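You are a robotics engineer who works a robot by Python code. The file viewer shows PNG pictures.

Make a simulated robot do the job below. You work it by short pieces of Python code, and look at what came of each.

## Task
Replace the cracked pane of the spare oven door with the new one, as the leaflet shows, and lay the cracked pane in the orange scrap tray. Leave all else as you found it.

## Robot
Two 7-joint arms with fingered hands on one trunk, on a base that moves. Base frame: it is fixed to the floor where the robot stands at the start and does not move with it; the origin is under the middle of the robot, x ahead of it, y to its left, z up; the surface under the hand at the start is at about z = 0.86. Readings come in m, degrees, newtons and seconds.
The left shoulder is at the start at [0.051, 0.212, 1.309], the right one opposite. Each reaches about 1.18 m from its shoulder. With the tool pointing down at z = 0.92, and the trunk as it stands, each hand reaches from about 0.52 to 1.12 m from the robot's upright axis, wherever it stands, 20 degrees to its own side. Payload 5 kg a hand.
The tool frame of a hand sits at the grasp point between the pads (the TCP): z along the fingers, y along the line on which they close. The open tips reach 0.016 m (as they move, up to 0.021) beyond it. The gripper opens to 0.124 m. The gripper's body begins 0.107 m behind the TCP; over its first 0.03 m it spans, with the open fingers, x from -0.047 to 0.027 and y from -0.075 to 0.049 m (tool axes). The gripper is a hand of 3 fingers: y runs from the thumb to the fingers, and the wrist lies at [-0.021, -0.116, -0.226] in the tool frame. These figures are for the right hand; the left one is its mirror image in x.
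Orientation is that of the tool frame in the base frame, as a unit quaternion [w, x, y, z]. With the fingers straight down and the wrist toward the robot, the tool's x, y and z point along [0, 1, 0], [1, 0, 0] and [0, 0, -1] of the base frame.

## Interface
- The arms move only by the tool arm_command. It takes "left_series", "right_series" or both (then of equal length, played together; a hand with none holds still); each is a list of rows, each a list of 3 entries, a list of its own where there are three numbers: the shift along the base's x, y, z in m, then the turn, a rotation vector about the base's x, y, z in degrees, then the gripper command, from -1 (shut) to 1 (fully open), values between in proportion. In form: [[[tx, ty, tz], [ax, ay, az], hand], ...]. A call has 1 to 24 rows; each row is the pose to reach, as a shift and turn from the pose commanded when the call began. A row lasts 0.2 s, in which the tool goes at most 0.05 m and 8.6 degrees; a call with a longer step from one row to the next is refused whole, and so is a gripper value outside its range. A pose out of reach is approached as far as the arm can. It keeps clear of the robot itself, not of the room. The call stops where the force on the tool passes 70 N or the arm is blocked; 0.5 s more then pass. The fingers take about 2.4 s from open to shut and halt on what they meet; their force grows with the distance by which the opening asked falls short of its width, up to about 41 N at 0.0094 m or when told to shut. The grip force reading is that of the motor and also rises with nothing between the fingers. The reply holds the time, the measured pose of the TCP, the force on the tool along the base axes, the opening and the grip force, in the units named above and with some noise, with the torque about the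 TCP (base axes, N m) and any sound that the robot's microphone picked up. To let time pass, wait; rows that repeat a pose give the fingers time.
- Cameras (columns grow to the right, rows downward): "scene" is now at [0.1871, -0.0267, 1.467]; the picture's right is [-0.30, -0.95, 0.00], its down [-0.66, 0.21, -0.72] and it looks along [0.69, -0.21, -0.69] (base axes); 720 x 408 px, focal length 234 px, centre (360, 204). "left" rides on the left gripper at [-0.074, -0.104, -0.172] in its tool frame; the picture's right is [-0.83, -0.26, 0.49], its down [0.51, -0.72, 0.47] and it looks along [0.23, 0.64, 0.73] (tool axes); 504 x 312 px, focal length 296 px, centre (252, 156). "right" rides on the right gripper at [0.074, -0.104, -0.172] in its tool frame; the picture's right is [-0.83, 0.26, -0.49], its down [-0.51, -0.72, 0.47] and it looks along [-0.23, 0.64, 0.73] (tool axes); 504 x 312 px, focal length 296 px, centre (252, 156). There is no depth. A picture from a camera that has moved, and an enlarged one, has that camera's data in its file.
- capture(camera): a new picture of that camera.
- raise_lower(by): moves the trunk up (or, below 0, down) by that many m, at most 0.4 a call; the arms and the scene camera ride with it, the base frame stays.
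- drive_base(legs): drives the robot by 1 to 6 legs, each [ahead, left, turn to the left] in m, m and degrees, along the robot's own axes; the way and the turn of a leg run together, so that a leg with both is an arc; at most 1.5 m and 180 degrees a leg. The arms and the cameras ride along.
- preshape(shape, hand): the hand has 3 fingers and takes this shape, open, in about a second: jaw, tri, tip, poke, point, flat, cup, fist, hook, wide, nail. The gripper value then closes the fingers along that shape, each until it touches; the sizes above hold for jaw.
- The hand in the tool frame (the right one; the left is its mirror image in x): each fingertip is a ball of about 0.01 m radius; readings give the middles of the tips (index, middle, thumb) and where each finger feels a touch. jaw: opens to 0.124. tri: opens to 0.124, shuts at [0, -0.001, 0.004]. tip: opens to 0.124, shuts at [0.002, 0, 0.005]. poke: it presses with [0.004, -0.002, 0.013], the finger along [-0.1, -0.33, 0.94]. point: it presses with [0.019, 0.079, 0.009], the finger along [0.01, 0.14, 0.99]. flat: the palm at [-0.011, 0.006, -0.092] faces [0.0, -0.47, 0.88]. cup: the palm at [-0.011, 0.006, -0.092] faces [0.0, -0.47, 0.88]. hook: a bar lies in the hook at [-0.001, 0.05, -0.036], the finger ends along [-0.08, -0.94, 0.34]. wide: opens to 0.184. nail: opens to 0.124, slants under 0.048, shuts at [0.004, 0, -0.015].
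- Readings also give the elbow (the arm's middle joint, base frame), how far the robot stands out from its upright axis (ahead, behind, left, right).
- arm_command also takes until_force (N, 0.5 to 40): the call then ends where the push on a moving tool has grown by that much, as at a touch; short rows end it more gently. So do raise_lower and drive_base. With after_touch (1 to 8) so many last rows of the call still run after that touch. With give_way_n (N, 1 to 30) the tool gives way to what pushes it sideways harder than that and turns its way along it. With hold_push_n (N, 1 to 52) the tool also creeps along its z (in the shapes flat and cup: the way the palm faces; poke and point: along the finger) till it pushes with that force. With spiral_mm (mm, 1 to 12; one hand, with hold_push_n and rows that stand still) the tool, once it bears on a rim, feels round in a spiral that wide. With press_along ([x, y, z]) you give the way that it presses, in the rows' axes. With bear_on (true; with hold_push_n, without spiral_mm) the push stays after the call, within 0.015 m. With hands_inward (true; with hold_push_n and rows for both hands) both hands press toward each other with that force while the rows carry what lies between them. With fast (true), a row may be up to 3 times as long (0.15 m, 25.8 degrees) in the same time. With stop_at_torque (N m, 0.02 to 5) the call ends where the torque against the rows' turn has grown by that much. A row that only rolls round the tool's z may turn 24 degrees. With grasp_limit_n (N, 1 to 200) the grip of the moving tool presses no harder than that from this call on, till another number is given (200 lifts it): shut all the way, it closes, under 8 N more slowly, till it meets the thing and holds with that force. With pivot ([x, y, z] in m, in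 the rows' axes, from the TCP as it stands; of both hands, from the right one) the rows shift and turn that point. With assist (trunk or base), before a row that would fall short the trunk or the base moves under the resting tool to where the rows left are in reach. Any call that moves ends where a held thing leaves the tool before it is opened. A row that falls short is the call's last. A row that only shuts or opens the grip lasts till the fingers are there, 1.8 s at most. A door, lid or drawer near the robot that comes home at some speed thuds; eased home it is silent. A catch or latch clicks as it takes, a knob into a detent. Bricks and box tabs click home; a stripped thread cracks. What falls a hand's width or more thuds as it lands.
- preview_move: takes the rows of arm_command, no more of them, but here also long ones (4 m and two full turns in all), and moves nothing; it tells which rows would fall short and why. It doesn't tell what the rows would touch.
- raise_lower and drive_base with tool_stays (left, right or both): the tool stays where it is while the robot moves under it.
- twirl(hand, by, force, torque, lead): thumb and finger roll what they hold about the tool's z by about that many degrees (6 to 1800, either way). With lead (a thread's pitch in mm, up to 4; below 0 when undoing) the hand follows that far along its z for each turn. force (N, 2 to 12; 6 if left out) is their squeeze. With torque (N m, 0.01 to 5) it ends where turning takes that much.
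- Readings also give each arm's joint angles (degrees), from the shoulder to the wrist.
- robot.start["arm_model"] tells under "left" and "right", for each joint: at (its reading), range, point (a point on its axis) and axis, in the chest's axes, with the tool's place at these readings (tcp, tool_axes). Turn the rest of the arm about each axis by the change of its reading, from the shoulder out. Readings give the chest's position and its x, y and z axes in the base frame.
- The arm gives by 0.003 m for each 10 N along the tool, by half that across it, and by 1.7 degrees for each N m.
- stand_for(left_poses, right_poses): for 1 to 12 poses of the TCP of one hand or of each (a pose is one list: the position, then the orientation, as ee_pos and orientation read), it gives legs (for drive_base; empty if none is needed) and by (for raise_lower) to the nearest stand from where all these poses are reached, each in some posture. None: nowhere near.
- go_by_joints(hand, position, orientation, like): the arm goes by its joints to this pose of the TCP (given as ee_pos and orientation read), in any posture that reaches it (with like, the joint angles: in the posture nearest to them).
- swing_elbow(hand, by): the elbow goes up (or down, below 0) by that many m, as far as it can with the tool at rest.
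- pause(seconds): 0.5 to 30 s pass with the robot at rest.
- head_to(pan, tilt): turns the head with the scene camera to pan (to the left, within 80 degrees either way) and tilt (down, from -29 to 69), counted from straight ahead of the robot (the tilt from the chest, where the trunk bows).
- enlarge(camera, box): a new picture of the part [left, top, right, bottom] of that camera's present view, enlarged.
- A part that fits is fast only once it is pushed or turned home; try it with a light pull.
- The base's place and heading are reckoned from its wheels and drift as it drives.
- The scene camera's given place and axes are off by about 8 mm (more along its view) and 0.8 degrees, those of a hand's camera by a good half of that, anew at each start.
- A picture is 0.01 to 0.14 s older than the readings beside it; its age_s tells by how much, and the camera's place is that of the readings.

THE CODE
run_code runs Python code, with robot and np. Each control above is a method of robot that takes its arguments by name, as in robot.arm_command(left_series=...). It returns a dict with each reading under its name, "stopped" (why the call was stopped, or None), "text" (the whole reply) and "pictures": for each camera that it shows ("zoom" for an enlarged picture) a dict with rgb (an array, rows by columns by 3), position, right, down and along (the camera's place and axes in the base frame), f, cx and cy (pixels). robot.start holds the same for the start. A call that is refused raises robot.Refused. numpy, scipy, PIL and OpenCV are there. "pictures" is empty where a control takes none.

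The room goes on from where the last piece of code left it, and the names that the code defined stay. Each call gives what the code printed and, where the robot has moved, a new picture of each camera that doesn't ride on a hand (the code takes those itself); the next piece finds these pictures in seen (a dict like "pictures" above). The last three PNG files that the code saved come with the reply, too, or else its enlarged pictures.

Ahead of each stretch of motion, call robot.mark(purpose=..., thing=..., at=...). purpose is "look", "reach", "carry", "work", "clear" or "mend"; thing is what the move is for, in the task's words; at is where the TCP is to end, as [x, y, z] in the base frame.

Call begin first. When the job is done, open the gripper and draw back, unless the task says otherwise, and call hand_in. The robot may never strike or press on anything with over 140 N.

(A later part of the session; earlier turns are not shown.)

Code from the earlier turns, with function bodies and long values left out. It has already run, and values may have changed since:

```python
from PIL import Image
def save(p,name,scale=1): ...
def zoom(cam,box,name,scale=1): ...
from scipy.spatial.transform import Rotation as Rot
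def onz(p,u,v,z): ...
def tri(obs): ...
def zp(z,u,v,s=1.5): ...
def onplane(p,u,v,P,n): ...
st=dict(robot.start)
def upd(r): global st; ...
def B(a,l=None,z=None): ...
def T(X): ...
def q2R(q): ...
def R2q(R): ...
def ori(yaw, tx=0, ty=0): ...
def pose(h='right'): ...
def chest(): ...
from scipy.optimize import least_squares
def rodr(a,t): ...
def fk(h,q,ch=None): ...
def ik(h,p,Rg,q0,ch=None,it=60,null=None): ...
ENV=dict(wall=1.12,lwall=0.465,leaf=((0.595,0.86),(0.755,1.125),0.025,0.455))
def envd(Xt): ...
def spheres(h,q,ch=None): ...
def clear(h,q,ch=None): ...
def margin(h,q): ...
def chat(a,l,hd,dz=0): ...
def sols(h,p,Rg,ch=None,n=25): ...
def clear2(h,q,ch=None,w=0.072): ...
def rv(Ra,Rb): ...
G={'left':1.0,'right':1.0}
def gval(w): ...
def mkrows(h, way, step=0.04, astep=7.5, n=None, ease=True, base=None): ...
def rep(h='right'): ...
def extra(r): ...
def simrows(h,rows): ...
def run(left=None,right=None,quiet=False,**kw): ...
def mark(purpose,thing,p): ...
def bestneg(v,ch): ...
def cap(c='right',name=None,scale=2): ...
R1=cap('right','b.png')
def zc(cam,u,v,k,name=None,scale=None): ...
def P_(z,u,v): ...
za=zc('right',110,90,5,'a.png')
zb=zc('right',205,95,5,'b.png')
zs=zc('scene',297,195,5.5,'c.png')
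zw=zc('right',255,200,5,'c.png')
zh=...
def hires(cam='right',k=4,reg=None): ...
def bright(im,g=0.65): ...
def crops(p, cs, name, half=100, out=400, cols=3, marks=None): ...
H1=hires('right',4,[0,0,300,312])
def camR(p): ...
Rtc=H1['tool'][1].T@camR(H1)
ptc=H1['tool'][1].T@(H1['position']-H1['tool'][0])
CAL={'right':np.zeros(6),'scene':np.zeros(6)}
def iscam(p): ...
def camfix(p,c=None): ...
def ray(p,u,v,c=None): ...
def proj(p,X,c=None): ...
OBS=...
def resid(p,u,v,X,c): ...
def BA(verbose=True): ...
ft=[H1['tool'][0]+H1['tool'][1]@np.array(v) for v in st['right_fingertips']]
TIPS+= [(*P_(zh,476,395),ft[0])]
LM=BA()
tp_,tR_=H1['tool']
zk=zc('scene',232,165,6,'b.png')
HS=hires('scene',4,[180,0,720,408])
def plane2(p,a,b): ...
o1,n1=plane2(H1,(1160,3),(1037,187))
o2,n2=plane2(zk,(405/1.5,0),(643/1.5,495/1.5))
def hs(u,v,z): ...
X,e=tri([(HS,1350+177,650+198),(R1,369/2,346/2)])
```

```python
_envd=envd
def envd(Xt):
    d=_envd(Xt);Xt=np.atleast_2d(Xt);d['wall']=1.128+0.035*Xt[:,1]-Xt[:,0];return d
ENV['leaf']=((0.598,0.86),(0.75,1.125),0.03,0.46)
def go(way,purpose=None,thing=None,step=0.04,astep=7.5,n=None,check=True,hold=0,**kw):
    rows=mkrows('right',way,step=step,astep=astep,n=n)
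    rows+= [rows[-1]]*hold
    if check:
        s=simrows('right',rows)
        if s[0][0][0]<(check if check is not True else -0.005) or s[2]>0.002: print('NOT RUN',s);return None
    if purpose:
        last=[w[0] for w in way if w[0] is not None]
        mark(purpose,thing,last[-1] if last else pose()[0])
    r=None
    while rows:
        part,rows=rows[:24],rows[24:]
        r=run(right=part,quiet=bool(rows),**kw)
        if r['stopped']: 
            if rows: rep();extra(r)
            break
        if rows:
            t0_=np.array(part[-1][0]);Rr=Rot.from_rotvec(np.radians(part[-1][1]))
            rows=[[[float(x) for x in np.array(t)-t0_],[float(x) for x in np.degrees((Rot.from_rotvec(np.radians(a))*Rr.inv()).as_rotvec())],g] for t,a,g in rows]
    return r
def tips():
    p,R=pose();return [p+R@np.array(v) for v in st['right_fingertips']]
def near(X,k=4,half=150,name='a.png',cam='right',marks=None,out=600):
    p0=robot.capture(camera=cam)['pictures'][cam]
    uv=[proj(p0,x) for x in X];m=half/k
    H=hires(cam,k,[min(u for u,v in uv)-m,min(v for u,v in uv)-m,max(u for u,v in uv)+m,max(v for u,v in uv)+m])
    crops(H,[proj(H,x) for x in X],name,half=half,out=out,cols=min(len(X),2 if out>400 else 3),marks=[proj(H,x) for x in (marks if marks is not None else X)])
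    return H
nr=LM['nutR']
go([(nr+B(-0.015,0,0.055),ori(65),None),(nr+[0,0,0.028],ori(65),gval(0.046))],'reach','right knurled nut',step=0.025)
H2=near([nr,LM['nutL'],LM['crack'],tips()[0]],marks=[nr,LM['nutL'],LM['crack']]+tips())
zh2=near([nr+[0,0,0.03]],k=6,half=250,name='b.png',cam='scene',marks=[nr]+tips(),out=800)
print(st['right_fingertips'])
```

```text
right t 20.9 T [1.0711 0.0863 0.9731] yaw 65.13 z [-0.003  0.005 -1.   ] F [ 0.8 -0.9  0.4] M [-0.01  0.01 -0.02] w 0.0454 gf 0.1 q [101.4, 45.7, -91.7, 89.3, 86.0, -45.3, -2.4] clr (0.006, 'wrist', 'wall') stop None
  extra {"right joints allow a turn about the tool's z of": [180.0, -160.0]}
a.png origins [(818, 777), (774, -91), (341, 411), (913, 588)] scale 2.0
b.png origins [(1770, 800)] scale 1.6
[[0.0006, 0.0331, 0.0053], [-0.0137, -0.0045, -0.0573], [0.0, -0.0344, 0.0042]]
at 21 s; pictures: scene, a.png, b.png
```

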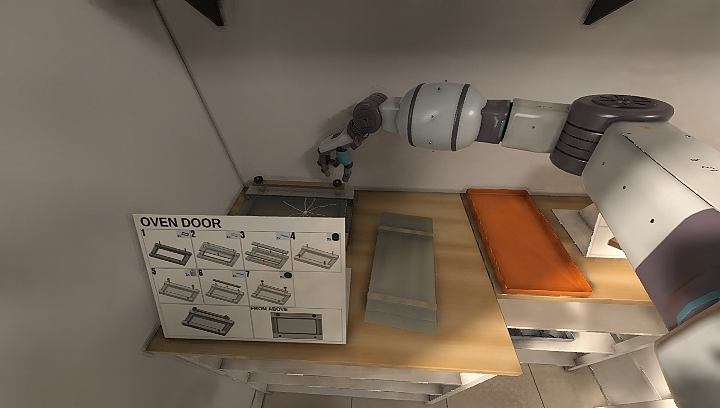

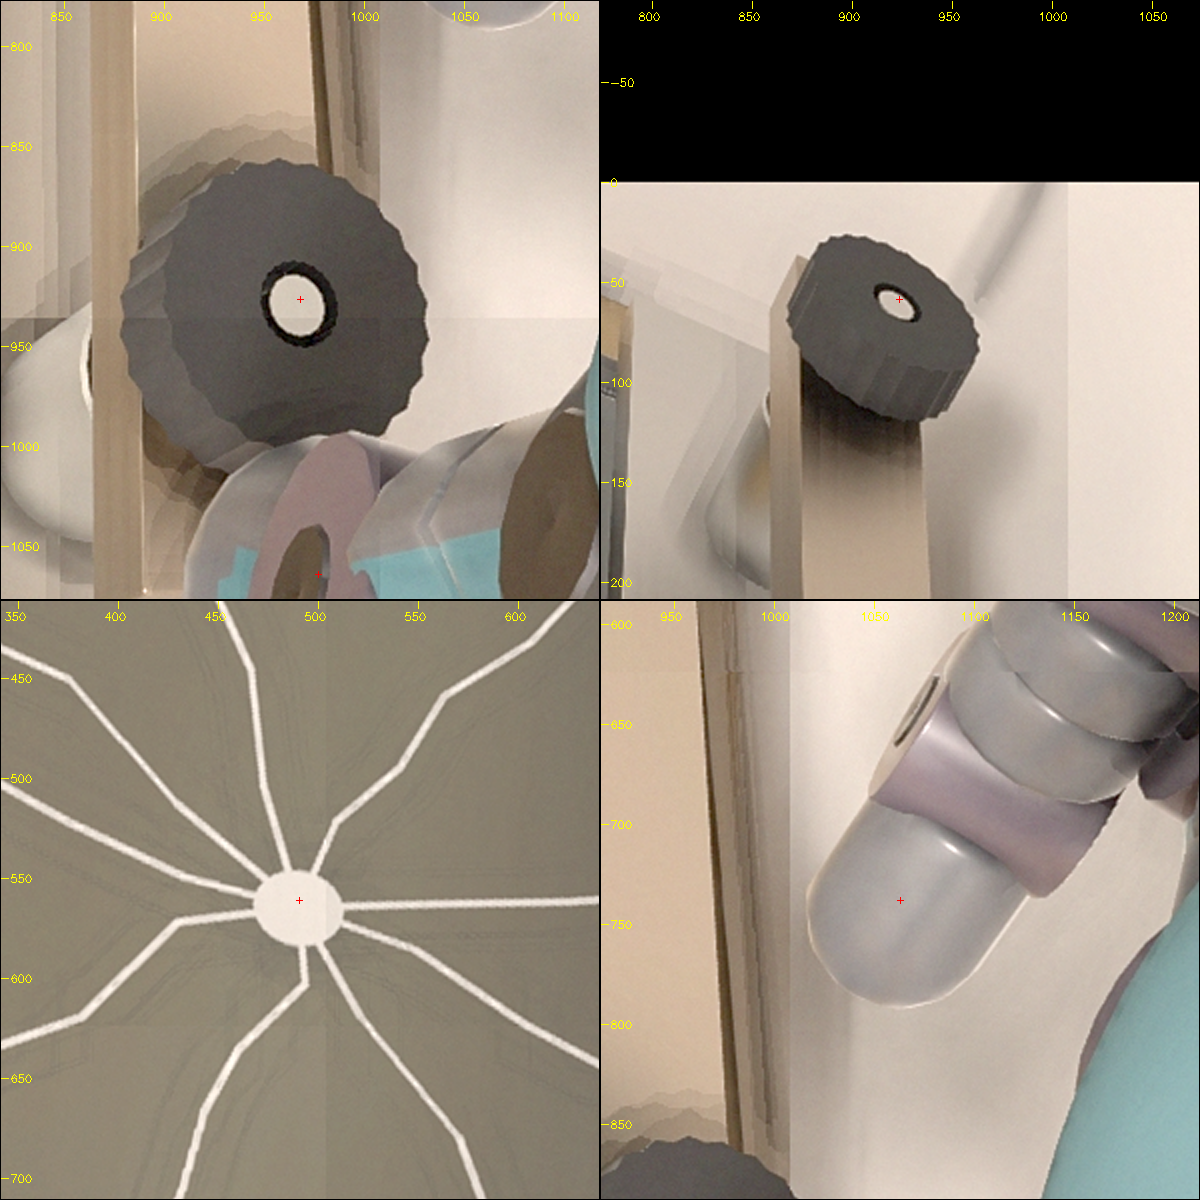

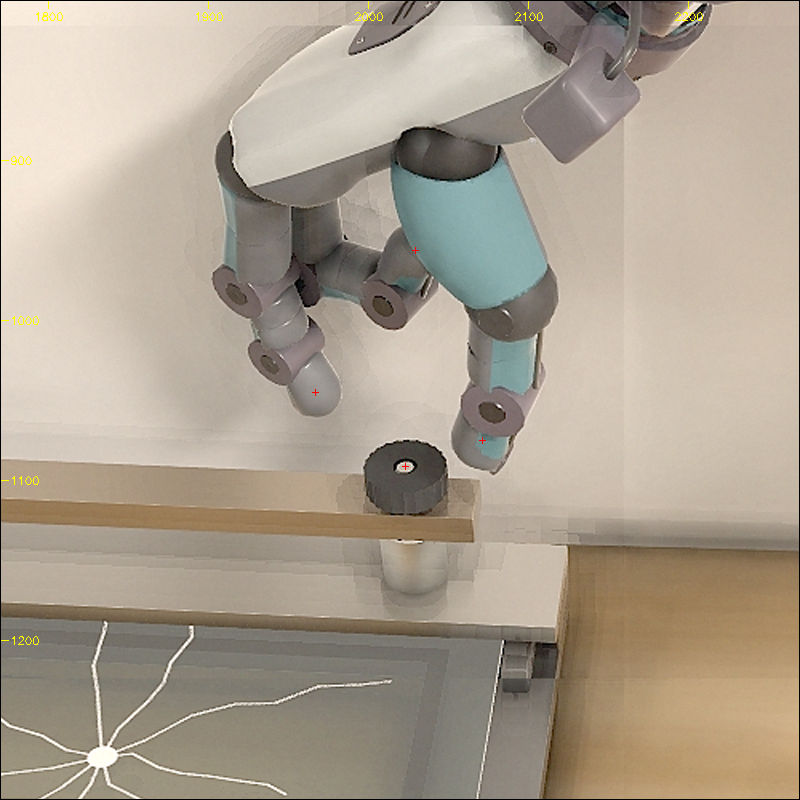

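```python
OBS['nutR']+=[(H2,966,929),(zh2,1770+405/1.6,800+467/1.6)];OBS['nutL']+=[(H2,922,61)];OBS['crack']+=[(H2,490,565),(zh2,1770+102/1.6,800+757/1.6)]
OBS['hNR']=[P_(zb,663,278),P_(zs,930,245)];OBS['hFR']=[P_(zb,776,301),P_(zs,935,211)]
TIPS+=[(H2,1064,743,tips()[0]),(zh2,1770+316/1.6,800+391/1.6,tips()[0])]
LM=BA()
nr=LM['nutR'];zh_=LM['hNR'][2]
print('nut dia',np.linalg.norm(onz(H2,962,856,nr[2])-onz(H2,972,1003,nr[2])),np.linalg.norm(onz(H2,899,925,nr[2])-onz(H2,1032,940,nr[2])))
zt=zh_+0.0155
go([(np.array([nr[0],nr[1],zt+0.012]),ori(58),gval(0.042)),(np.array([nr[0],nr[1],zt]),ori(58),gval(0.040))],'reach','right knurled nut',step=0.01,until_force=4)
H3=near([nr],k=6,half=220,out=700,marks=[nr]+tips())
```

```text
cal [-2.0755 -3.9164 -4.469 ] [-0.3469  0.2455  0.4077] [ 3.5357 -6.0209  6.9831] [-0.4635  0.1017  0.5106] cost 6.2400178240022495
capR [0.8698 0.0983 0.9064] [0.2, 0.2]
nutR [1.0711 0.0852 0.9443] [0.2, 0.1, 0.7, 0.7, 0.1, 0.2]
crack [0.985  0.19   0.8828] [0.2, 0.2, 0.0, 0.3, 0.5]
nsNR [0.8477 0.0445 0.8936] [0.1, 0.1]
nsFR [0.8924 0.0417 0.8932] [0.1, 0.1]
fsNR [1.0413 0.0317 0.8932] [0.1, 0.2, 0.6]
nutL [1.0908 0.3681 0.9405] [0.1, 0.6, 0.6, 0.2]
fsNL [1.0691 0.425  0.8875] [0.0, 0.1]
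hNR [1.0584 0.0608 0.9307] [0.1, 0.4]
hFR [1.0803 0.0599 0.9299] [0.1, 0.3]
tips [0.4, 0.3, 0.5, 0.1]
nut dia 0.029196371028661752 0.02944036485273949
right t 22.3 T [1.0723 0.087  0.9448] yaw 57.77 z [ 0.003  0.004 -1.   ] F [0.2 0.  0. ] M [-0.01 -0.02  0.02] w 0.0397 gf 0.1 q [100.5, 45.7, -94.0, 90.8, 76.8, -42.8, 10.9] clr (0.015, 'hand', 'wall') stop None
  extra {"right joints allow a turn about the tool's z of": [170.0, -160.0]}
a.png origins [(1333, 1104)] scale 1.5909090909090908
at 22 s; pictures: scene, a.png
```

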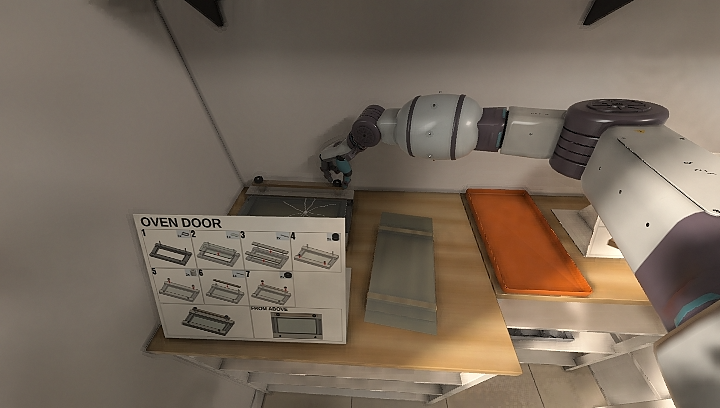

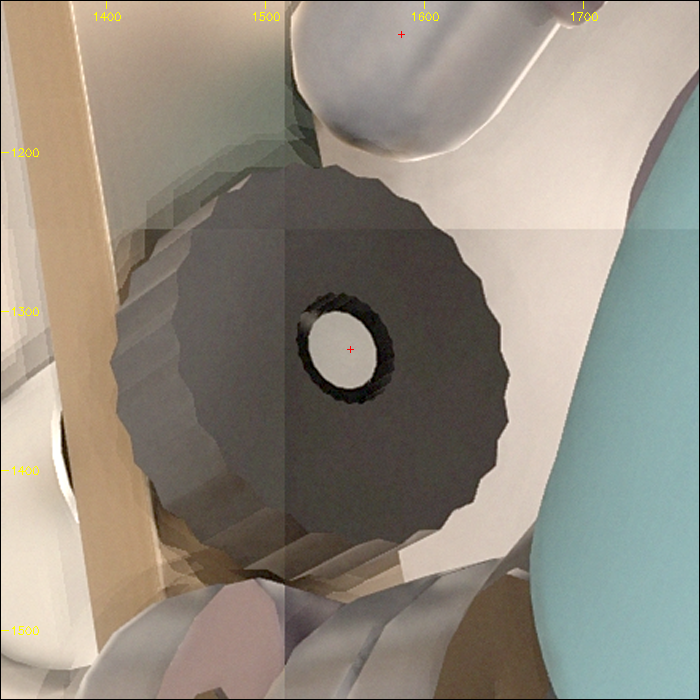

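```python
mark('work','right knurled nut',pose()[0])
r=upd(robot.twirl(hand='right',by=-360,force=8,lead=-1.25));rep();extra(r);print(st['right_fingertips'])
H4=near([nr],k=6,half=220,out=700,marks=[nr]+tips())
```

```text
right t 34.8 T [1.0673 0.0884 0.9559] yaw 92.22 z [ 0.03   0.005 -1.   ] F [ 7.2 -1.7  5. ] M [-0.02 -0.2   0.01] w 0.0119 gf 17.6 q [95.9, 41.5, -84.5, 78.9, 104.7, -54.7, -44.9] clr (-0.035, 'wrist', 'wall') stop the arm was blocked (hand on something outside); the commanded pose is now the measured one
  extra {'right_touch': [[-0.0005, 0.0095, 0.0139], None, [-0.0011, -0.0174, 0.0134]], 'the right wrist leant on something, up to 94 N': '', 'hardest press of base, trunk or arm so far': '89 N', 'stops so far': 1, 'fingers rolled': -32.0, 'strokes': 2}
[[0.0037, 0.0083, 0.004], [-0.0135, -0.0033, -0.0698], [-0.0043, -0.0152, 0.0027]]
a.png origins [(1302, 1152)] scale 1.5909090909090908
at 35 s; hardest press of base, trunk or arm so far: 89 N; pictures: scene, a.png
```

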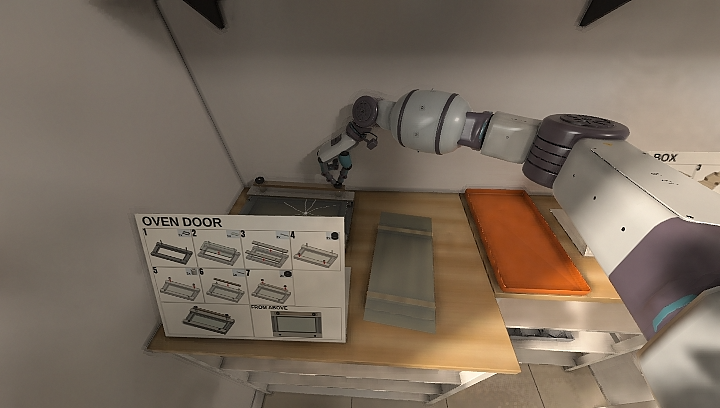

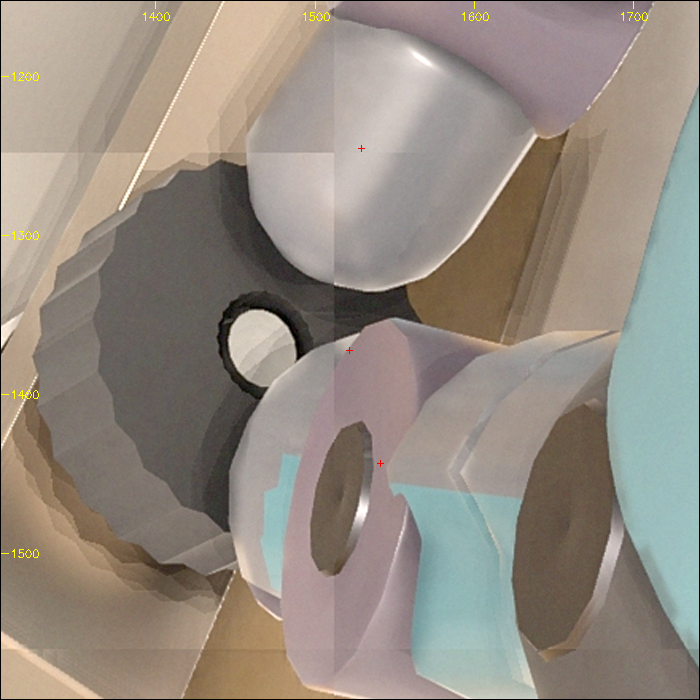

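```python
print(r['text'])
G['right']=gval(0.012)
p=pose()[0]
go([(p+B(-0.004,0,0.008),ori(80),gval(0.02)),(np.array([nr[0],nr[1],0.972])+B(-0.004,0,0),ori(35),gval(0.042))],'mend','right knurled nut',step=0.01,astep=7,check=-0.04)
print(st['robot x, y, heading'],st['chest position'])
H5=near([nr,LM['crack']],k=4,half=150,marks=[nr,LM['crack']]+tips())
zh3=near([nr+[0,0,0.03]],k=6,half=250,name='b.png',cam='scene',marks=[nr,LM['crack']]+tips(),out=800)
```

```text
clock: 34.8
left_ee_pos: [0.4682, 0.2143, 0.6824]
left_orientation: [0.002, 0.642, 0.767, 0.002]
left_force: [0.9, 0.2, 0.5]
left_wrist_torque: [0.05, 0.13, 0.03]
left_grip_width: 0.0315
left_gripper_force: 0.0
left_shape: jaw
left_fingertips: [[-0.0075, 0.0255, 0.0046], [0.0154, 0.025, 0.0052], [-0.0004, -0.0257, 0.0044]]
left_joint angles: [-29.4, 11.7, 3.0, 134.3, 5.1, -48.3, 8.1]
left_elbow: [-0.0825, 0.1766, 0.9784]
right_ee_pos: [1.0678, -0.0815, 0.9559]
right_orientation: [0.015, 0.06, 0.998, 0.001]
right_force: [6.8, -2.8, 5.0]
right_wrist_torque: [-0.05, -0.19, 0.01]
right_grip_width: 0.0119
right_gripper_force: 17.6
right_shape: tip
right_fingertips: [[0.0037, 0.0083, 0.004], [-0.0135, -0.0033, -0.0698], [-0.0043, -0.0152, 0.0027]]
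right_touch: [[-0.0005, 0.0095, 0.0139], -, [-0.0011, -0.0174, 0.0134]]
right_joint angles: [95.9, 41.5, -84.5, 78.9, 104.7, -54.7, -44.9]
right_elbow: [0.754, -0.4969, 1.228]
the right wrist leant on something, up to 94 N
trunk travel left (down, up): [-0.5, 0.064]
robot x, y, heading: [0.2488, -0.0789, 10.2]
stands out: [0.853, 0.366, 0.379, 0.587]
chest position: [0.2727, -0.0742, 1.3191]
chest axes: [[0.9289, 0.1675, -0.3302], [-0.1772, 0.9842, 0.0007], [0.3251, 0.0579, 0.9439]]
head pan, tilt: [-18.0, 45.0]
hardest press of base, trunk or arm so far: 89 N
stops so far: 1
stopped: the arm was blocked (hand on something outside); the commanded pose is now the measured one
fingers rolled: -32.0
strokes: 2
right t 37.3 T [1.0725 0.0865 0.9685] yaw 35.09 z [-0.004  0.006 -1.   ] F [1.  0.3 0.4] M [0.   0.   0.01] w 0.0403 gf 0.1 q [101.0, 45.3, -92.8, 96.3, 57.4, -53.3, 46.3] clr (0.021, 'hand', 'wall') stop None
  extra {"right joints allow a turn about the tool's z of": [150.0, -190.0], 'the right wrist leant on something, up to 59 N': '', 'hardest press of base, trunk or arm so far': '89 N', 'stops so far': 1}
[0.2484, -0.0788, 10.2] [0.2787, -0.0721, 1.3218]
a.png origins [(823, 776), (97, 615)] scale 2.0
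b.png origins [(1769, 802)] scale 1.6
at 37 s; hardest press of base, trunk or arm so far: 89 N; pictures: scene, a.png, b.png
```

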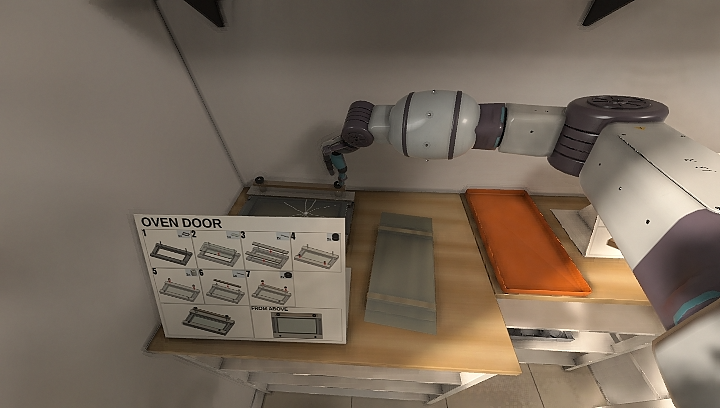

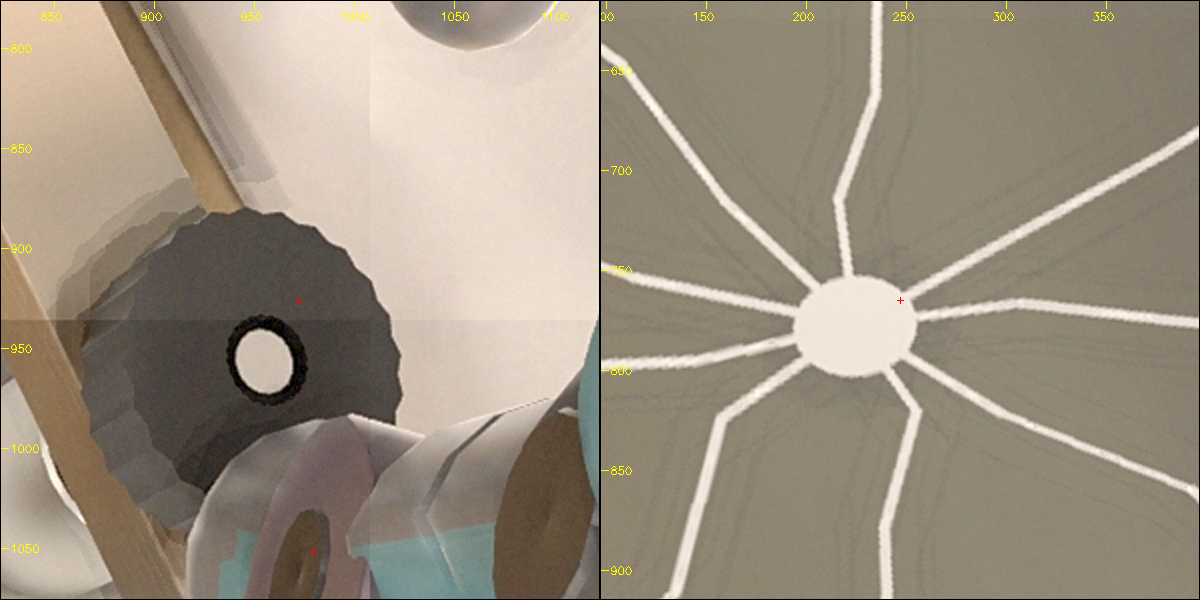

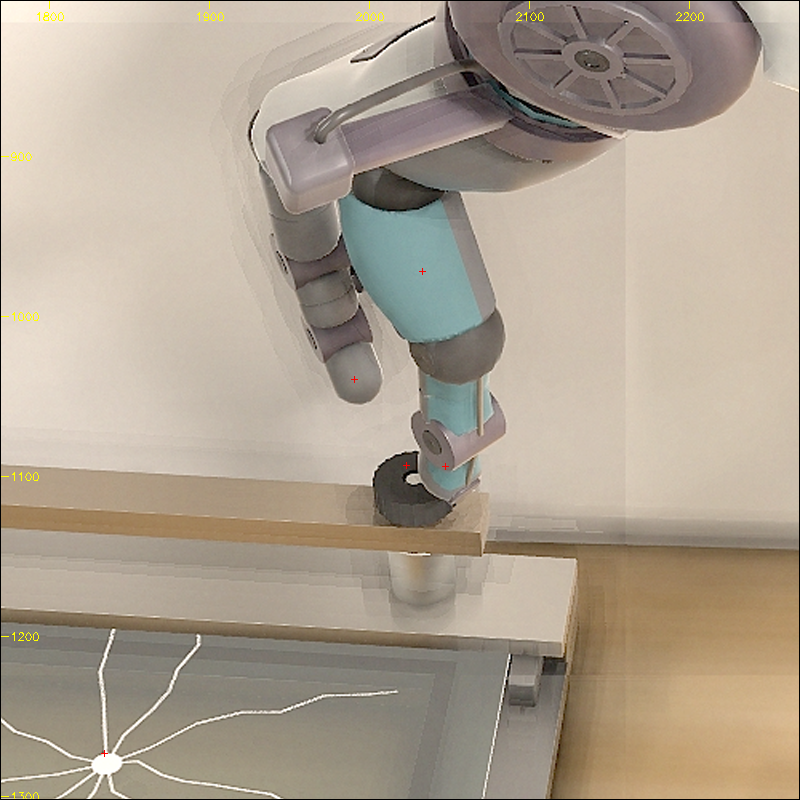

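```python
qw=[95.9,41.5,-84.5,78.9,104.7,-54.7,-44.9];chw=(np.array([0.2727,-0.0742,1.3191]),np.array([[0.9289,0.1675,-0.3302],[-0.1772,0.9842,0.0007],[0.3251,0.0579,0.9439]]).T)
p,R,pts,axs=fk('right',qw,chw);print('tcp',T(p),'wrist',T(pts[5]),'axis',T(axs[5]),'elbow',T(pts[3]))
# drum size from the head picture
p,R,pts,axs=fk('right',st['right_joint angles'])
print('now tcp',T(p),T(pose()[0]))
HS2=hires('scene',4,[300,60,540,204])
mk=[proj(HS2,pts[5]+axs[5]*s) for s in(-0.05,-0.025,0,0.025,0.05)]+[proj(HS2,pts[3]*(1-s)+pts[5]*s) for s in(0.3,0.45,0.6,0.75,0.9)]
crops(HS2,[proj(HS2,pts[5]*0.75+pts[3]*0.25)],'a.png',half=350,out=1000,cols=1,marks=mk)
print('depth',(pts[5]-HS2['position'])@HS2['along'],HS2['f'])
n2=onz(H5,955,956,nr[2]);c2=onz(H5,224,778,LM['crack'][2]);print(T(n2)-T(nr),T(c2)-T(LM['crack']))
```

```text
tcp [1.0688 0.089  0.9553] wrist [ 1.0873 -0.027   1.181 ] axis [ 0.7432 -0.5336 -0.4036] elbow [ 0.8162 -0.3744  1.2271]
now tcp [1.074  0.0871 0.9689] [1.0725 0.0865 0.9685]
a.png origins [(1267, 161)] scale 1.4285714285714286
depth 0.5874490298920887 937.4
[-0.0068 -0.0028  0.    ] [-0.0045 -0.0009  0.    ]
at 37 s; hardest press of base, trunk or arm so far: 89 N; pictures: a.png
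```

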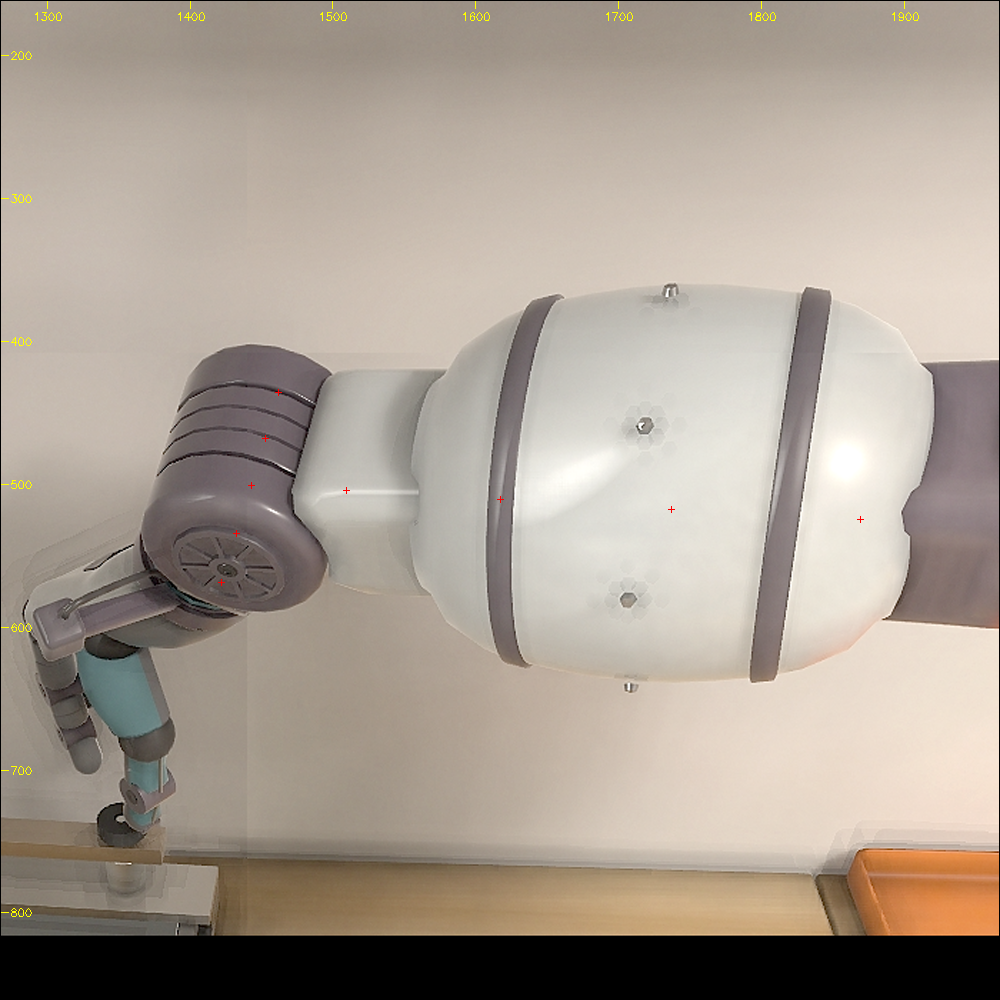

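```python
def envd(Xt):
    d=_envd(Xt);Xt=np.atleast_2d(Xt);d['wall']=1.135+0.035*Xt[:,1]-Xt[:,0];d['lwall']=0.472-Xt[:,1];return d
def spheres(h,q,ch=None):
    p,R,pts,axs=fk(h,q,ch);S=[];m=1 if h=='right' else -1
    for s in np.linspace(0,1,6): S.append((pts[1]*(1-s)+pts[3]*s,0.075,'upper'))
    for s,rr in zip((0.15,0.3,0.45,0.55,0.66,0.88),(0.055,0.06,0.08,0.082,0.074,0.048)): S.append((pts[3]*(1-s)+pts[5]*s,rr,'fore'))
    for s in(-0.012,0.012):S.append((pts[5]+axs[5]*s,0.048,'wrist'))
    for v,rr,n in(([-0.021,-0.07,-0.165],0.036,'hand'),([-0.01,-0.02,-0.12],0.035,'hand'),([-0.005,0.025,-0.1],0.028,'hand'),([0.074,-0.11,-0.18],0.028,'cam')):
        S.append((p+R@(np.array(v)*[m,1,1]),rr,n))
    return S
nr=np.array([n2[0],n2[1],0.943])
def at(X,z): return np.array([X[0],X[1],z])
go([(at(nr,0.962),ori(-22),gval(0.042)),(at(nr,0.942),ori(-25),gval(0.042))],'reach','right knurled nut',step=0.008,astep=8)
H6=near([nr],k=6,half=220,out=700,marks=[nr]+tips())
```

```text
right t 39.8 T [1.0625 0.0825 0.9408] yaw -25.21 z [-0.005 -0.004 -1.   ] F [ 0.3 -0.4 -0.2] M [-0.01 -0.02  0.  ] w 0.0404 gf 0.0 q [97.4, 34.0, -90.6, 93.7, 43.9, -93.5, 105.6] clr (0.025, 'hand', 'wall') stop None
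  extra {"right joints allow a turn about the tool's z of": [80.0, -250.0], 'hardest press of base, trunk or arm so far': '89 N', 'stops so far': 1}
a.png origins [(1347, 1083)] scale 1.5909090909090908
at 40 s; hardest press of base, trunk or arm so far: 89 N; pictures: scene, a.png
```

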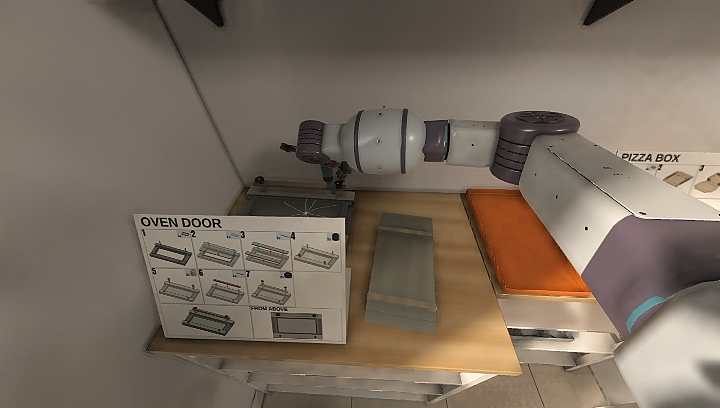

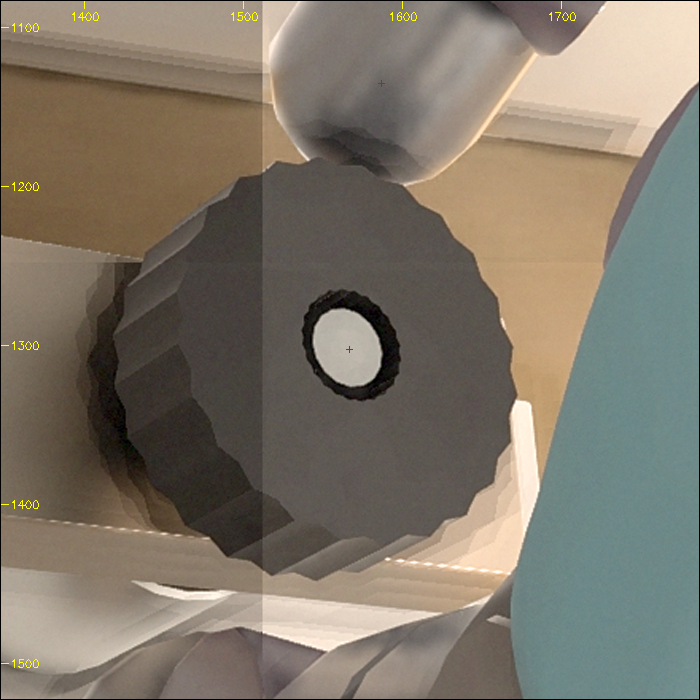

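```python
def grip(g,limit=None,dp=None,n=1,**kw):
    rows=[[[0.,0.,0.] if dp is None else [float(x) for x in dp],[0.,0.,0.],float(g)]]*n
    if limit: kw['grasp_limit_n']=limit
    return run(right=rows,**kw)
mark('work','right knurled nut',at(nr,0.942))
d=at(nr,0.9415)-pose()[0]
run(right=[[[float(x) for x in d],[0.,0.,0.],gval(0.034)],[[float(x) for x in d],[0.,0.,0.],-1.0]],grasp_limit_n=25);print(st['right_fingertips'])
if st['right_grip_width']>0.032: grip(-1,25)
def turn(deg,dz=0,n=None,**kw):
    n=n or int(np.ceil(abs(deg)/7))
    return run(right=[[[0.,0.,float(dz*(i+1)/n)],[0.,0.,float(deg*(i+1)/n)],G['right']] for i in range(n)],**kw)
turn(14,n=3,stop_at_torque=0.7)
```

```text
right t 41.9 T [1.0655 0.0832 0.9413] yaw -25.11 z [-0.001 -0.006 -1.   ] F [-3.3 -1.2  0.8] M [-0.    0.01 -0.01] w 0.025 gf 24.9 q [97.5, 33.9, -90.6, 93.3, 43.8, -93.5, 105.4] clr (0.023, 'hand', 'wall') stop None
  extra {'right_touch': [[0.0042, 0.013, 0.0058], None, [-0.0002, -0.0154, 0.0023]], "right joints allow a turn about the tool's z of": [80.0, -250.0], 'hardest press of base, trunk or arm so far': '89 N', 'stops so far': 1}
[[0.0048, 0.0199, 0.0047], [-0.0135, -0.0035, -0.0698], [-0.0003, -0.0226, 0.0031]]
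right t 42.7 T [1.0652 0.0827 0.9415] yaw -11.26 z [-0.004 -0.01  -1.   ] F [ 0.3 -1.3 -0.1] M [-0.07 -0.05 -0.02] w 0.0248 gf 25.0 q [98.3, 37.1, -92.1, 96.2, 43.0, -84.6, 94.7] clr (0.02, 'hand', 'wall') stop None
  extra {'right_touch': [[0.0039, 0.0141, 0.0053], None, [0.0011, -0.0153, 0.0026]], "right joints allow a turn about the tool's z of": [100.0, -230.0], 'hardest press of base, trunk or arm so far': '89 N', 'stops so far': 1}
at 43 s; hardest press of base, trunk or arm so far: 89 N; pictures: scene
```

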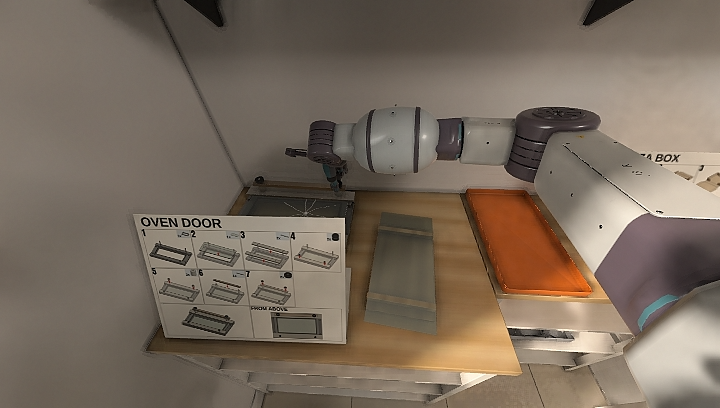

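```python
r=upd(robot.twirl(hand='right',by=-360,force=6,lead=-1.25,torque=0.08));rep();extra(r);print(st['right_fingertips'])
H7=near([nr],k=6,half=220,out=700,marks=[nr]+tips())
```

```text
right t 112.7 T [1.0651 0.0835 0.9488] yaw 41.46 z [-0.017 -0.007 -1.   ] F [-0.9 -0.5 -0.3] M [ 0.01  0.04 -0.01] w 0.0562 gf 0.0 q [80.2, 43.1, -65.1, 95.5, 53.8, -63.0, 27.8] clr (0.022, 'hand', 'wall') stop None
  extra {'left_mean force': [0.11, 0.04, 0.01], 'right_mean force': [-0.05, 0.03, 0.85], 'hardest press of base, trunk or arm so far': '89 N', 'stops so far': 1, 'fingers rolled': -331.0, 'strokes': 7}
[[-0.0005, 0.0374, 0.005], [-0.0128, -0.0048, -0.0573], [0.0006, -0.0395, 0.0036]]
a.png origins [(1317, 1110)] scale 1.5909090909090908
at 113 s; hardest press of base, trunk or arm so far: 89 N; pictures: scene, a.png
```

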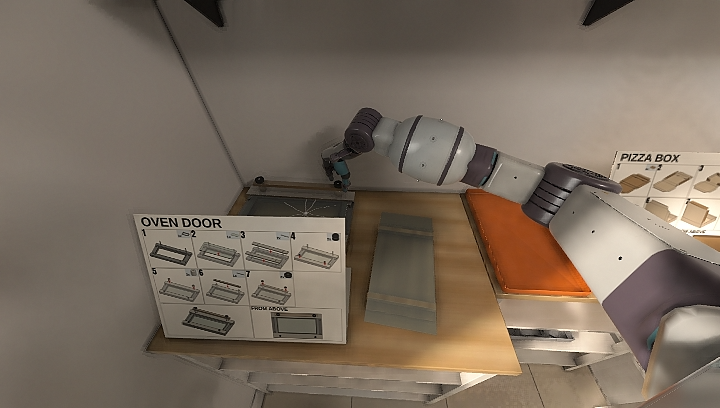

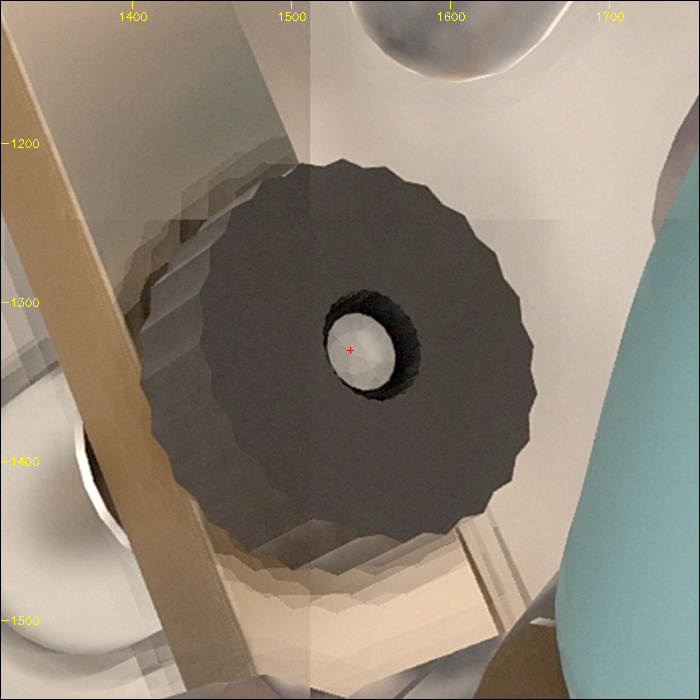

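```python
G['right']=gval(0.056)
def cp_(org,u,v,s): return org[0]+u/s,org[1]+v/s
sR=onz(H7,*cp_((1317,1110),361,351,1.5909),0.9443);print('stud',T(sR))
def crank(c,turns,ph0,r=0.0095,per=12,push=3.0,rise=0.0,fi=0,quiet=False):
    # fingertip fi circles round c; turns>0 = counter-clockwise from above
    p0,R0=pose();tp=p0+R0@np.array(TIPV)
    n=int(round(abs(turns)*per));rows=[]
    for i in range(1,n+1):
        ph=ph0+np.sign(turns)*2*np.pi*i/per
        d=np.array([c[0]+r*np.cos(ph),c[1]+r*np.sin(ph),0])-np.array([tp[0],tp[1],0]);d[2]=rise*i/per
        rows.append([[float(x) for x in d],[0.,0.,0.],G['right']])
    return run(right=rows,hold_push_n=push,quiet=quiet)
TIPV=np.array([0.0,0.030,0.0048])
Rk=ori(35);ph0=np.arctan2(*(Rk[:,1][[1,0]]))
tipg=sR+0.0095*np.array([np.cos(ph0),np.sin(ph0),0]);tipg[2]=0.9442+0.0105
p1=tipg-Rk@TIPV
go([(pose()[0]+[0,0,0.016],None,gval(0.05)),(p1+[0,0,0.006],Rk,gval(0.04)),(p1,Rk,gval(0.04))],'work','right knurled nut',step=0.008)
print(st['right_fingertips'])
run(right=[[[0.,0.,0.],[0.,0.,0.],G['right']]]*3,hold_push_n=3)
crank(sR,2,ph0,rise=0.001);print(st['right_fingertips'])
H8=near([sR],k=6,half=220,out=700,marks=[sR]+tips())
```

```text
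stud [1.0642 0.082  0.9443]
right t 114.6 T [1.0456 0.0697 0.9606] yaw 34.99 z [ 0.003  0.003 -1.   ] F [ 0.9 -0.6  3.7] M [ 0.08 -0.1  -0.02] w 0.0409 gf 0.1 q [78.9, 45.2, -64.0, 101.5, 48.0, -66.6, 37.8] clr (0.039, 'hand', 'wall') stop None
  extra {'right_touch': [[0.0051, 0.0314, 0.016], None, None], "right joints allow a turn about the tool's z of": [140.0, -190.0], 'hardest press of base, trunk or arm so far': '89 N', 'stops so far': 1}
[[0.0014, 0.0289, 0.0051], [-0.0125, -0.0045, -0.0574], [-0.0002, -0.0313, 0.0043]]
right t 115.5 T [1.0463 0.0682 0.962 ] yaw 34.99 z [ 0.003  0.003 -1.   ] F [ 1.  -0.5  2.3] M [ 0.04 -0.04 -0.02] w 0.0378 gf 0.0 q [78.9, 45.3, -64.0, 101.7, 48.0, -66.8, 37.8] clr (0.04, 'hand', 'wall') stop None
  extra {'left_mean force': [-0.12, -0.03, 0.05], 'right_mean force': [0.32, -0.72, 4.5], 'right_touch': [[0.0051, 0.0327, 0.0175], None, None], "right joints allow a turn about the tool's z of": [140.0, -190.0], 'hardest press of base, trunk or arm so far': '89 N', 'stops so far': 1}
right t 120.8 T [1.0479 0.071  0.9616] yaw 34.99 z [ 0.003  0.001 -1.   ] F [-0.4 -1.7  4.5] M [ 0.08 -0.09 -0.02] w 0.04 gf 0.0 q [78.1, 44.7, -62.8, 101.3, 47.8, -67.4, 37.1] clr (0.039, 'hand', 'wall') stop None
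  extra {'right_touch': [[0.0035, 0.0329, 0.0175], None, None], "right joints allow a turn about the tool's z of": [140.0, -190.0], 'hardest press of base, trunk or arm so far': '89 N', 'stops so far': 1}
[[0.0007, 0.0312, 0.0054], [-0.0125, -0.0045, -0.0574], [-0.0002, -0.0313, 0.0043]]
a.png origins [(1314, 1006)] scale 1.5909090909090908
at 121 s; hardest press of base, trunk or arm so far: 89 N; pictures: scene, a.png
```

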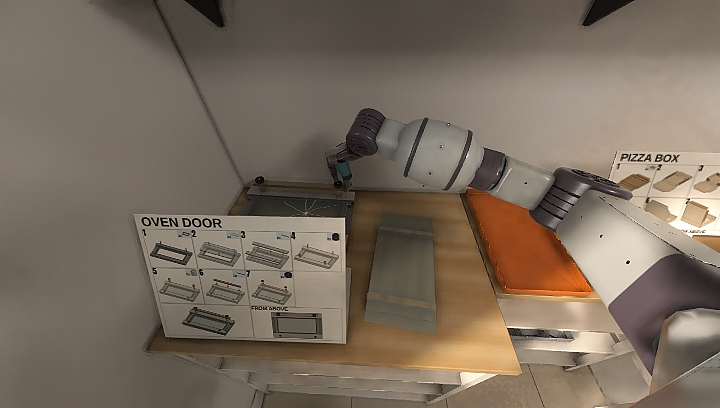

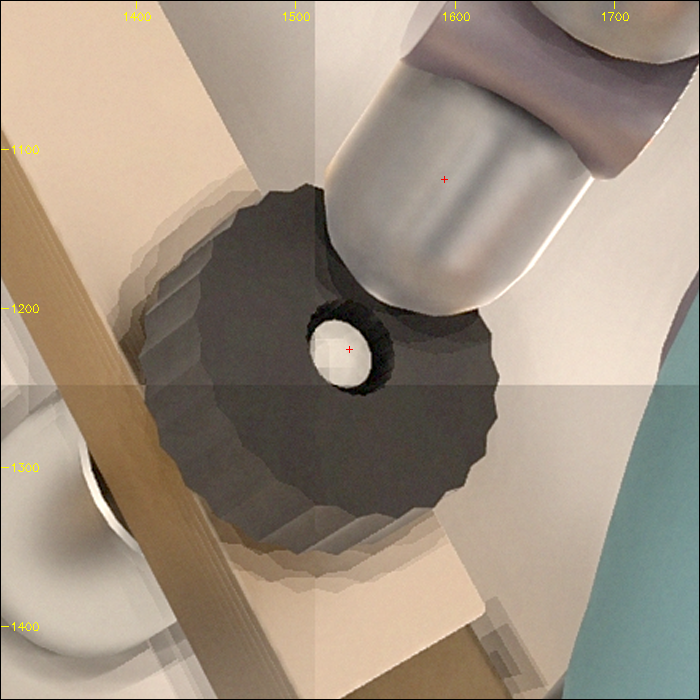

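```python
TIPV=np.array([0.0,0.066,0.0035])
tipg=sR+0.0105*np.array([np.cos(ph0),np.sin(ph0),0]);tipg[2]=0.9442+0.012
p1=tipg-Rk@TIPV
go([(pose()[0]+[0,0,0.005],None,None),(p1+[0,0,0.006],Rk,gval(0.112)),(p1+[0,0,0.003],Rk,gval(0.112))],'work','right knurled nut',step=0.008,hold=2)
print(st['right_fingertips'],T(tips()[0]-sR))
TIPV=np.array(st['right_fingertips'][0])
run(right=[[[0.,0.,0.],[0.,0.,0.],G['right']]]*3,hold_push_n=6)
crank(sR,2,ph0,r=0.0105,rise=0.0005,push=6);print(st['right_fingertips'])
H8=near([sR],k=6,half=220,out=700,marks=[sR]+tips())
```

```text
right t 123.1 T [1.0185 0.0524 0.9618] yaw 35.25 z [-0.001 -0.002 -1.   ] F [-0.   0.1  1.1] M [-0.02 -0.03  0.  ] w 0.1116 gf 0.1 q [76.2, 47.9, -62.1, 106.9, 47.1, -68.3, 39.2] clr (0.069, 'hand', 'wall') stop None
  extra {'left_mean force': [-0.03, -0.02, -0.1], 'right_mean force': [0.07, -0.01, -0.01], "right joints allow a turn about the tool's z of": [130.0, -200.0], 'hardest press of base, trunk or arm so far': '89 N', 'stops so far': 1}
[[-0.0004, 0.0643, 0.0047], [-0.0125, -0.0045, -0.0574], [-0.0006, -0.0661, 0.0042]] [0.0071 0.0072 0.0127]
right t 124.0 T [1.0179 0.0523 0.9563] yaw 35.19 z [ 0.006  0.004 -1.   ] F [-0.3 -0.7  5.3] M [ 0.19 -0.25  0.04] w 0.1125 gf 0.0 q [75.6, 47.9, -62.1, 106.8, 46.4, -67.6, 39.4] clr (0.07, 'hand', 'wall') stop None
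  extra {'left_mean force': [0.06, 0.26, -0.06], 'right_mean force': [-0.3, -0.18, 1.72], 'right_touch': [[0.0002, 0.0657, 0.0121], None, None], "right joints allow a turn about the tool's z of": [130.0, -200.0], 'hardest press of base, trunk or arm so far': '89 N', 'stops so far': 1}
right t 129.3 T [1.0181 0.049  0.9598] yaw 35.09 z [ 0.011  0.006 -1.   ] F [-5.7 -5.   6.9] M [ 0.12 -0.23 -0.14] w 0.1115 gf 0.0 q [74.8, 47.9, -60.6, 107.1, 46.2, -68.1, 38.8] clr (0.068, 'hand', 'wall') stop None
  extra {'right_touch': [[-0.0032, 0.0581, 0.0156], None, None], "right joints allow a turn about the tool's z of": [130.0, -200.0], 'hardest press of base, trunk or arm so far': '89 N', 'stops so far': 1}
[[-0.0021, 0.0529, 0.0073], [-0.0125, -0.0045, -0.0574], [0.0004, -0.0674, 0.0042]]
a.png origins [(1362, 799)] scale 1.5909090909090908
at 129 s; hardest press of base, trunk or arm so far: 89 N; pictures: scene, a.png
```

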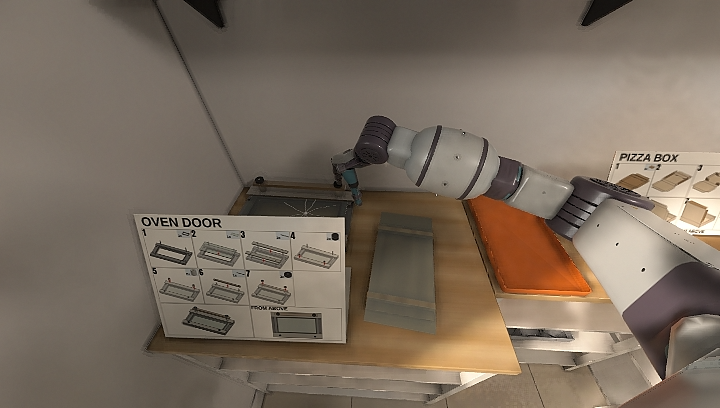

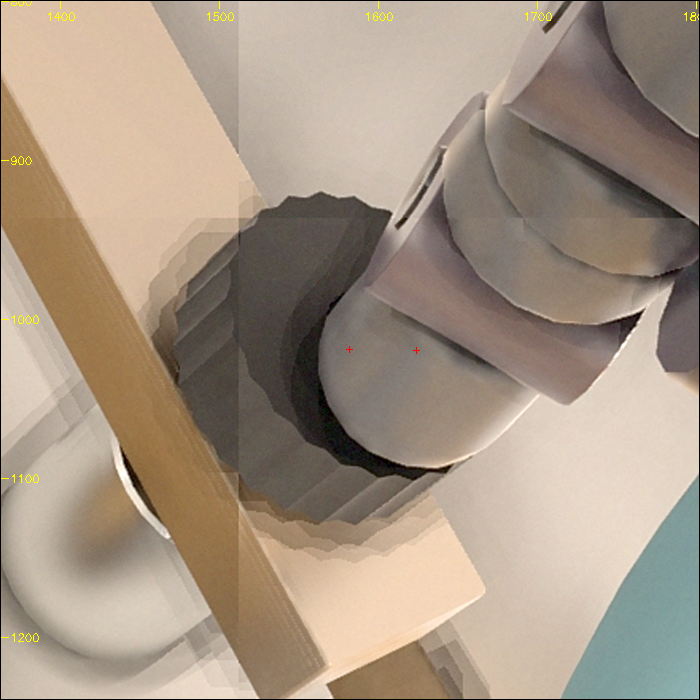

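```python
go([(pose()[0]+[0,0,0.010],None,None),(at(sR,0.972),ori(10),gval(0.044))],'reach','right knurled nut',step=0.015)
print('elbow',T(st['right_elbow']))
r=upd(robot.swing_elbow(hand='right',by=0.17));rep();extra(r);print('elbow',T(st['right_elbow']))
H8=near([sR],k=6,half=220,out=700,marks=[sR]+tips())
for y in(-45,-20,40,75):
    rows=mkrows('right',[(at(sR,0.944),ori(y),None)]);print(y,simrows('right',rows))
```

```text
right t 131.1 T [1.0651 0.0842 0.9669] yaw 9.75 z [-0.014  0.005 -1.   ] F [-0.3  0.4  0. ] M [-0.02  0.04 -0.03] w 0.0519 gf 0.0 q [77.7, 38.0, -60.6, 99.1, 35.2, -83.2, 60.5] clr (0.018, 'hand', 'wall') stop None
  extra {"right joints allow a turn about the tool's z of": [120.0, -210.0], 'hardest press of base, trunk or arm so far': '89 N', 'stops so far': 1}
elbow [ 0.7885 -0.3584  1.1196]
right t 133.1 T [1.0651 0.0843 0.9667] yaw 9.91 z [-0.017 -0.    -1.   ] F [-0.5 -0.9  0.1] M [-0.04  0.01 -0.01] w 0.0405 gf 0.0 q [105.6, 41.8, -99.5, 98.9, 49.4, -67.3, 78.3] clr (0.018, 'hand', 'wall') stop None
  extra {'hardest press of base, trunk or arm so far': '89 N', 'stops so far': 1}
elbow [ 0.8278 -0.3711  1.282 ]
a.png origins [(1251, 1155)] scale 1.5909090909090908
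-45 (((0.018, 'hand', 'wall'), 41, np.float64(0.0)), 14, np.float64(0.0), array([ 101.,   29.,  -96.,   87.,   53., -101.,  123.]))
-20 (((0.018, 'hand', 'wall'), 45, np.float64(0.0)), 28, np.float64(0.0), array([103.,  35., -99.,  95.,  47., -87., 105.]))
40 (((0.018, 'hand', 'wall'), 45, np.float64(0.0)), 45, np.float64(0.0), array([ 105.,   45., -102.,   96.,   60.,  -46.,   44.]))
75 (((0.018, 'hand', 'wall'), 45, np.float64(0.0)), 44, np.float64(0.0), array([104.,  45., -99.,  86.,  99., -41., -20.]))
at 133 s; hardest press of base, trunk or arm so far: 89 N; pictures: scene, a.png
```

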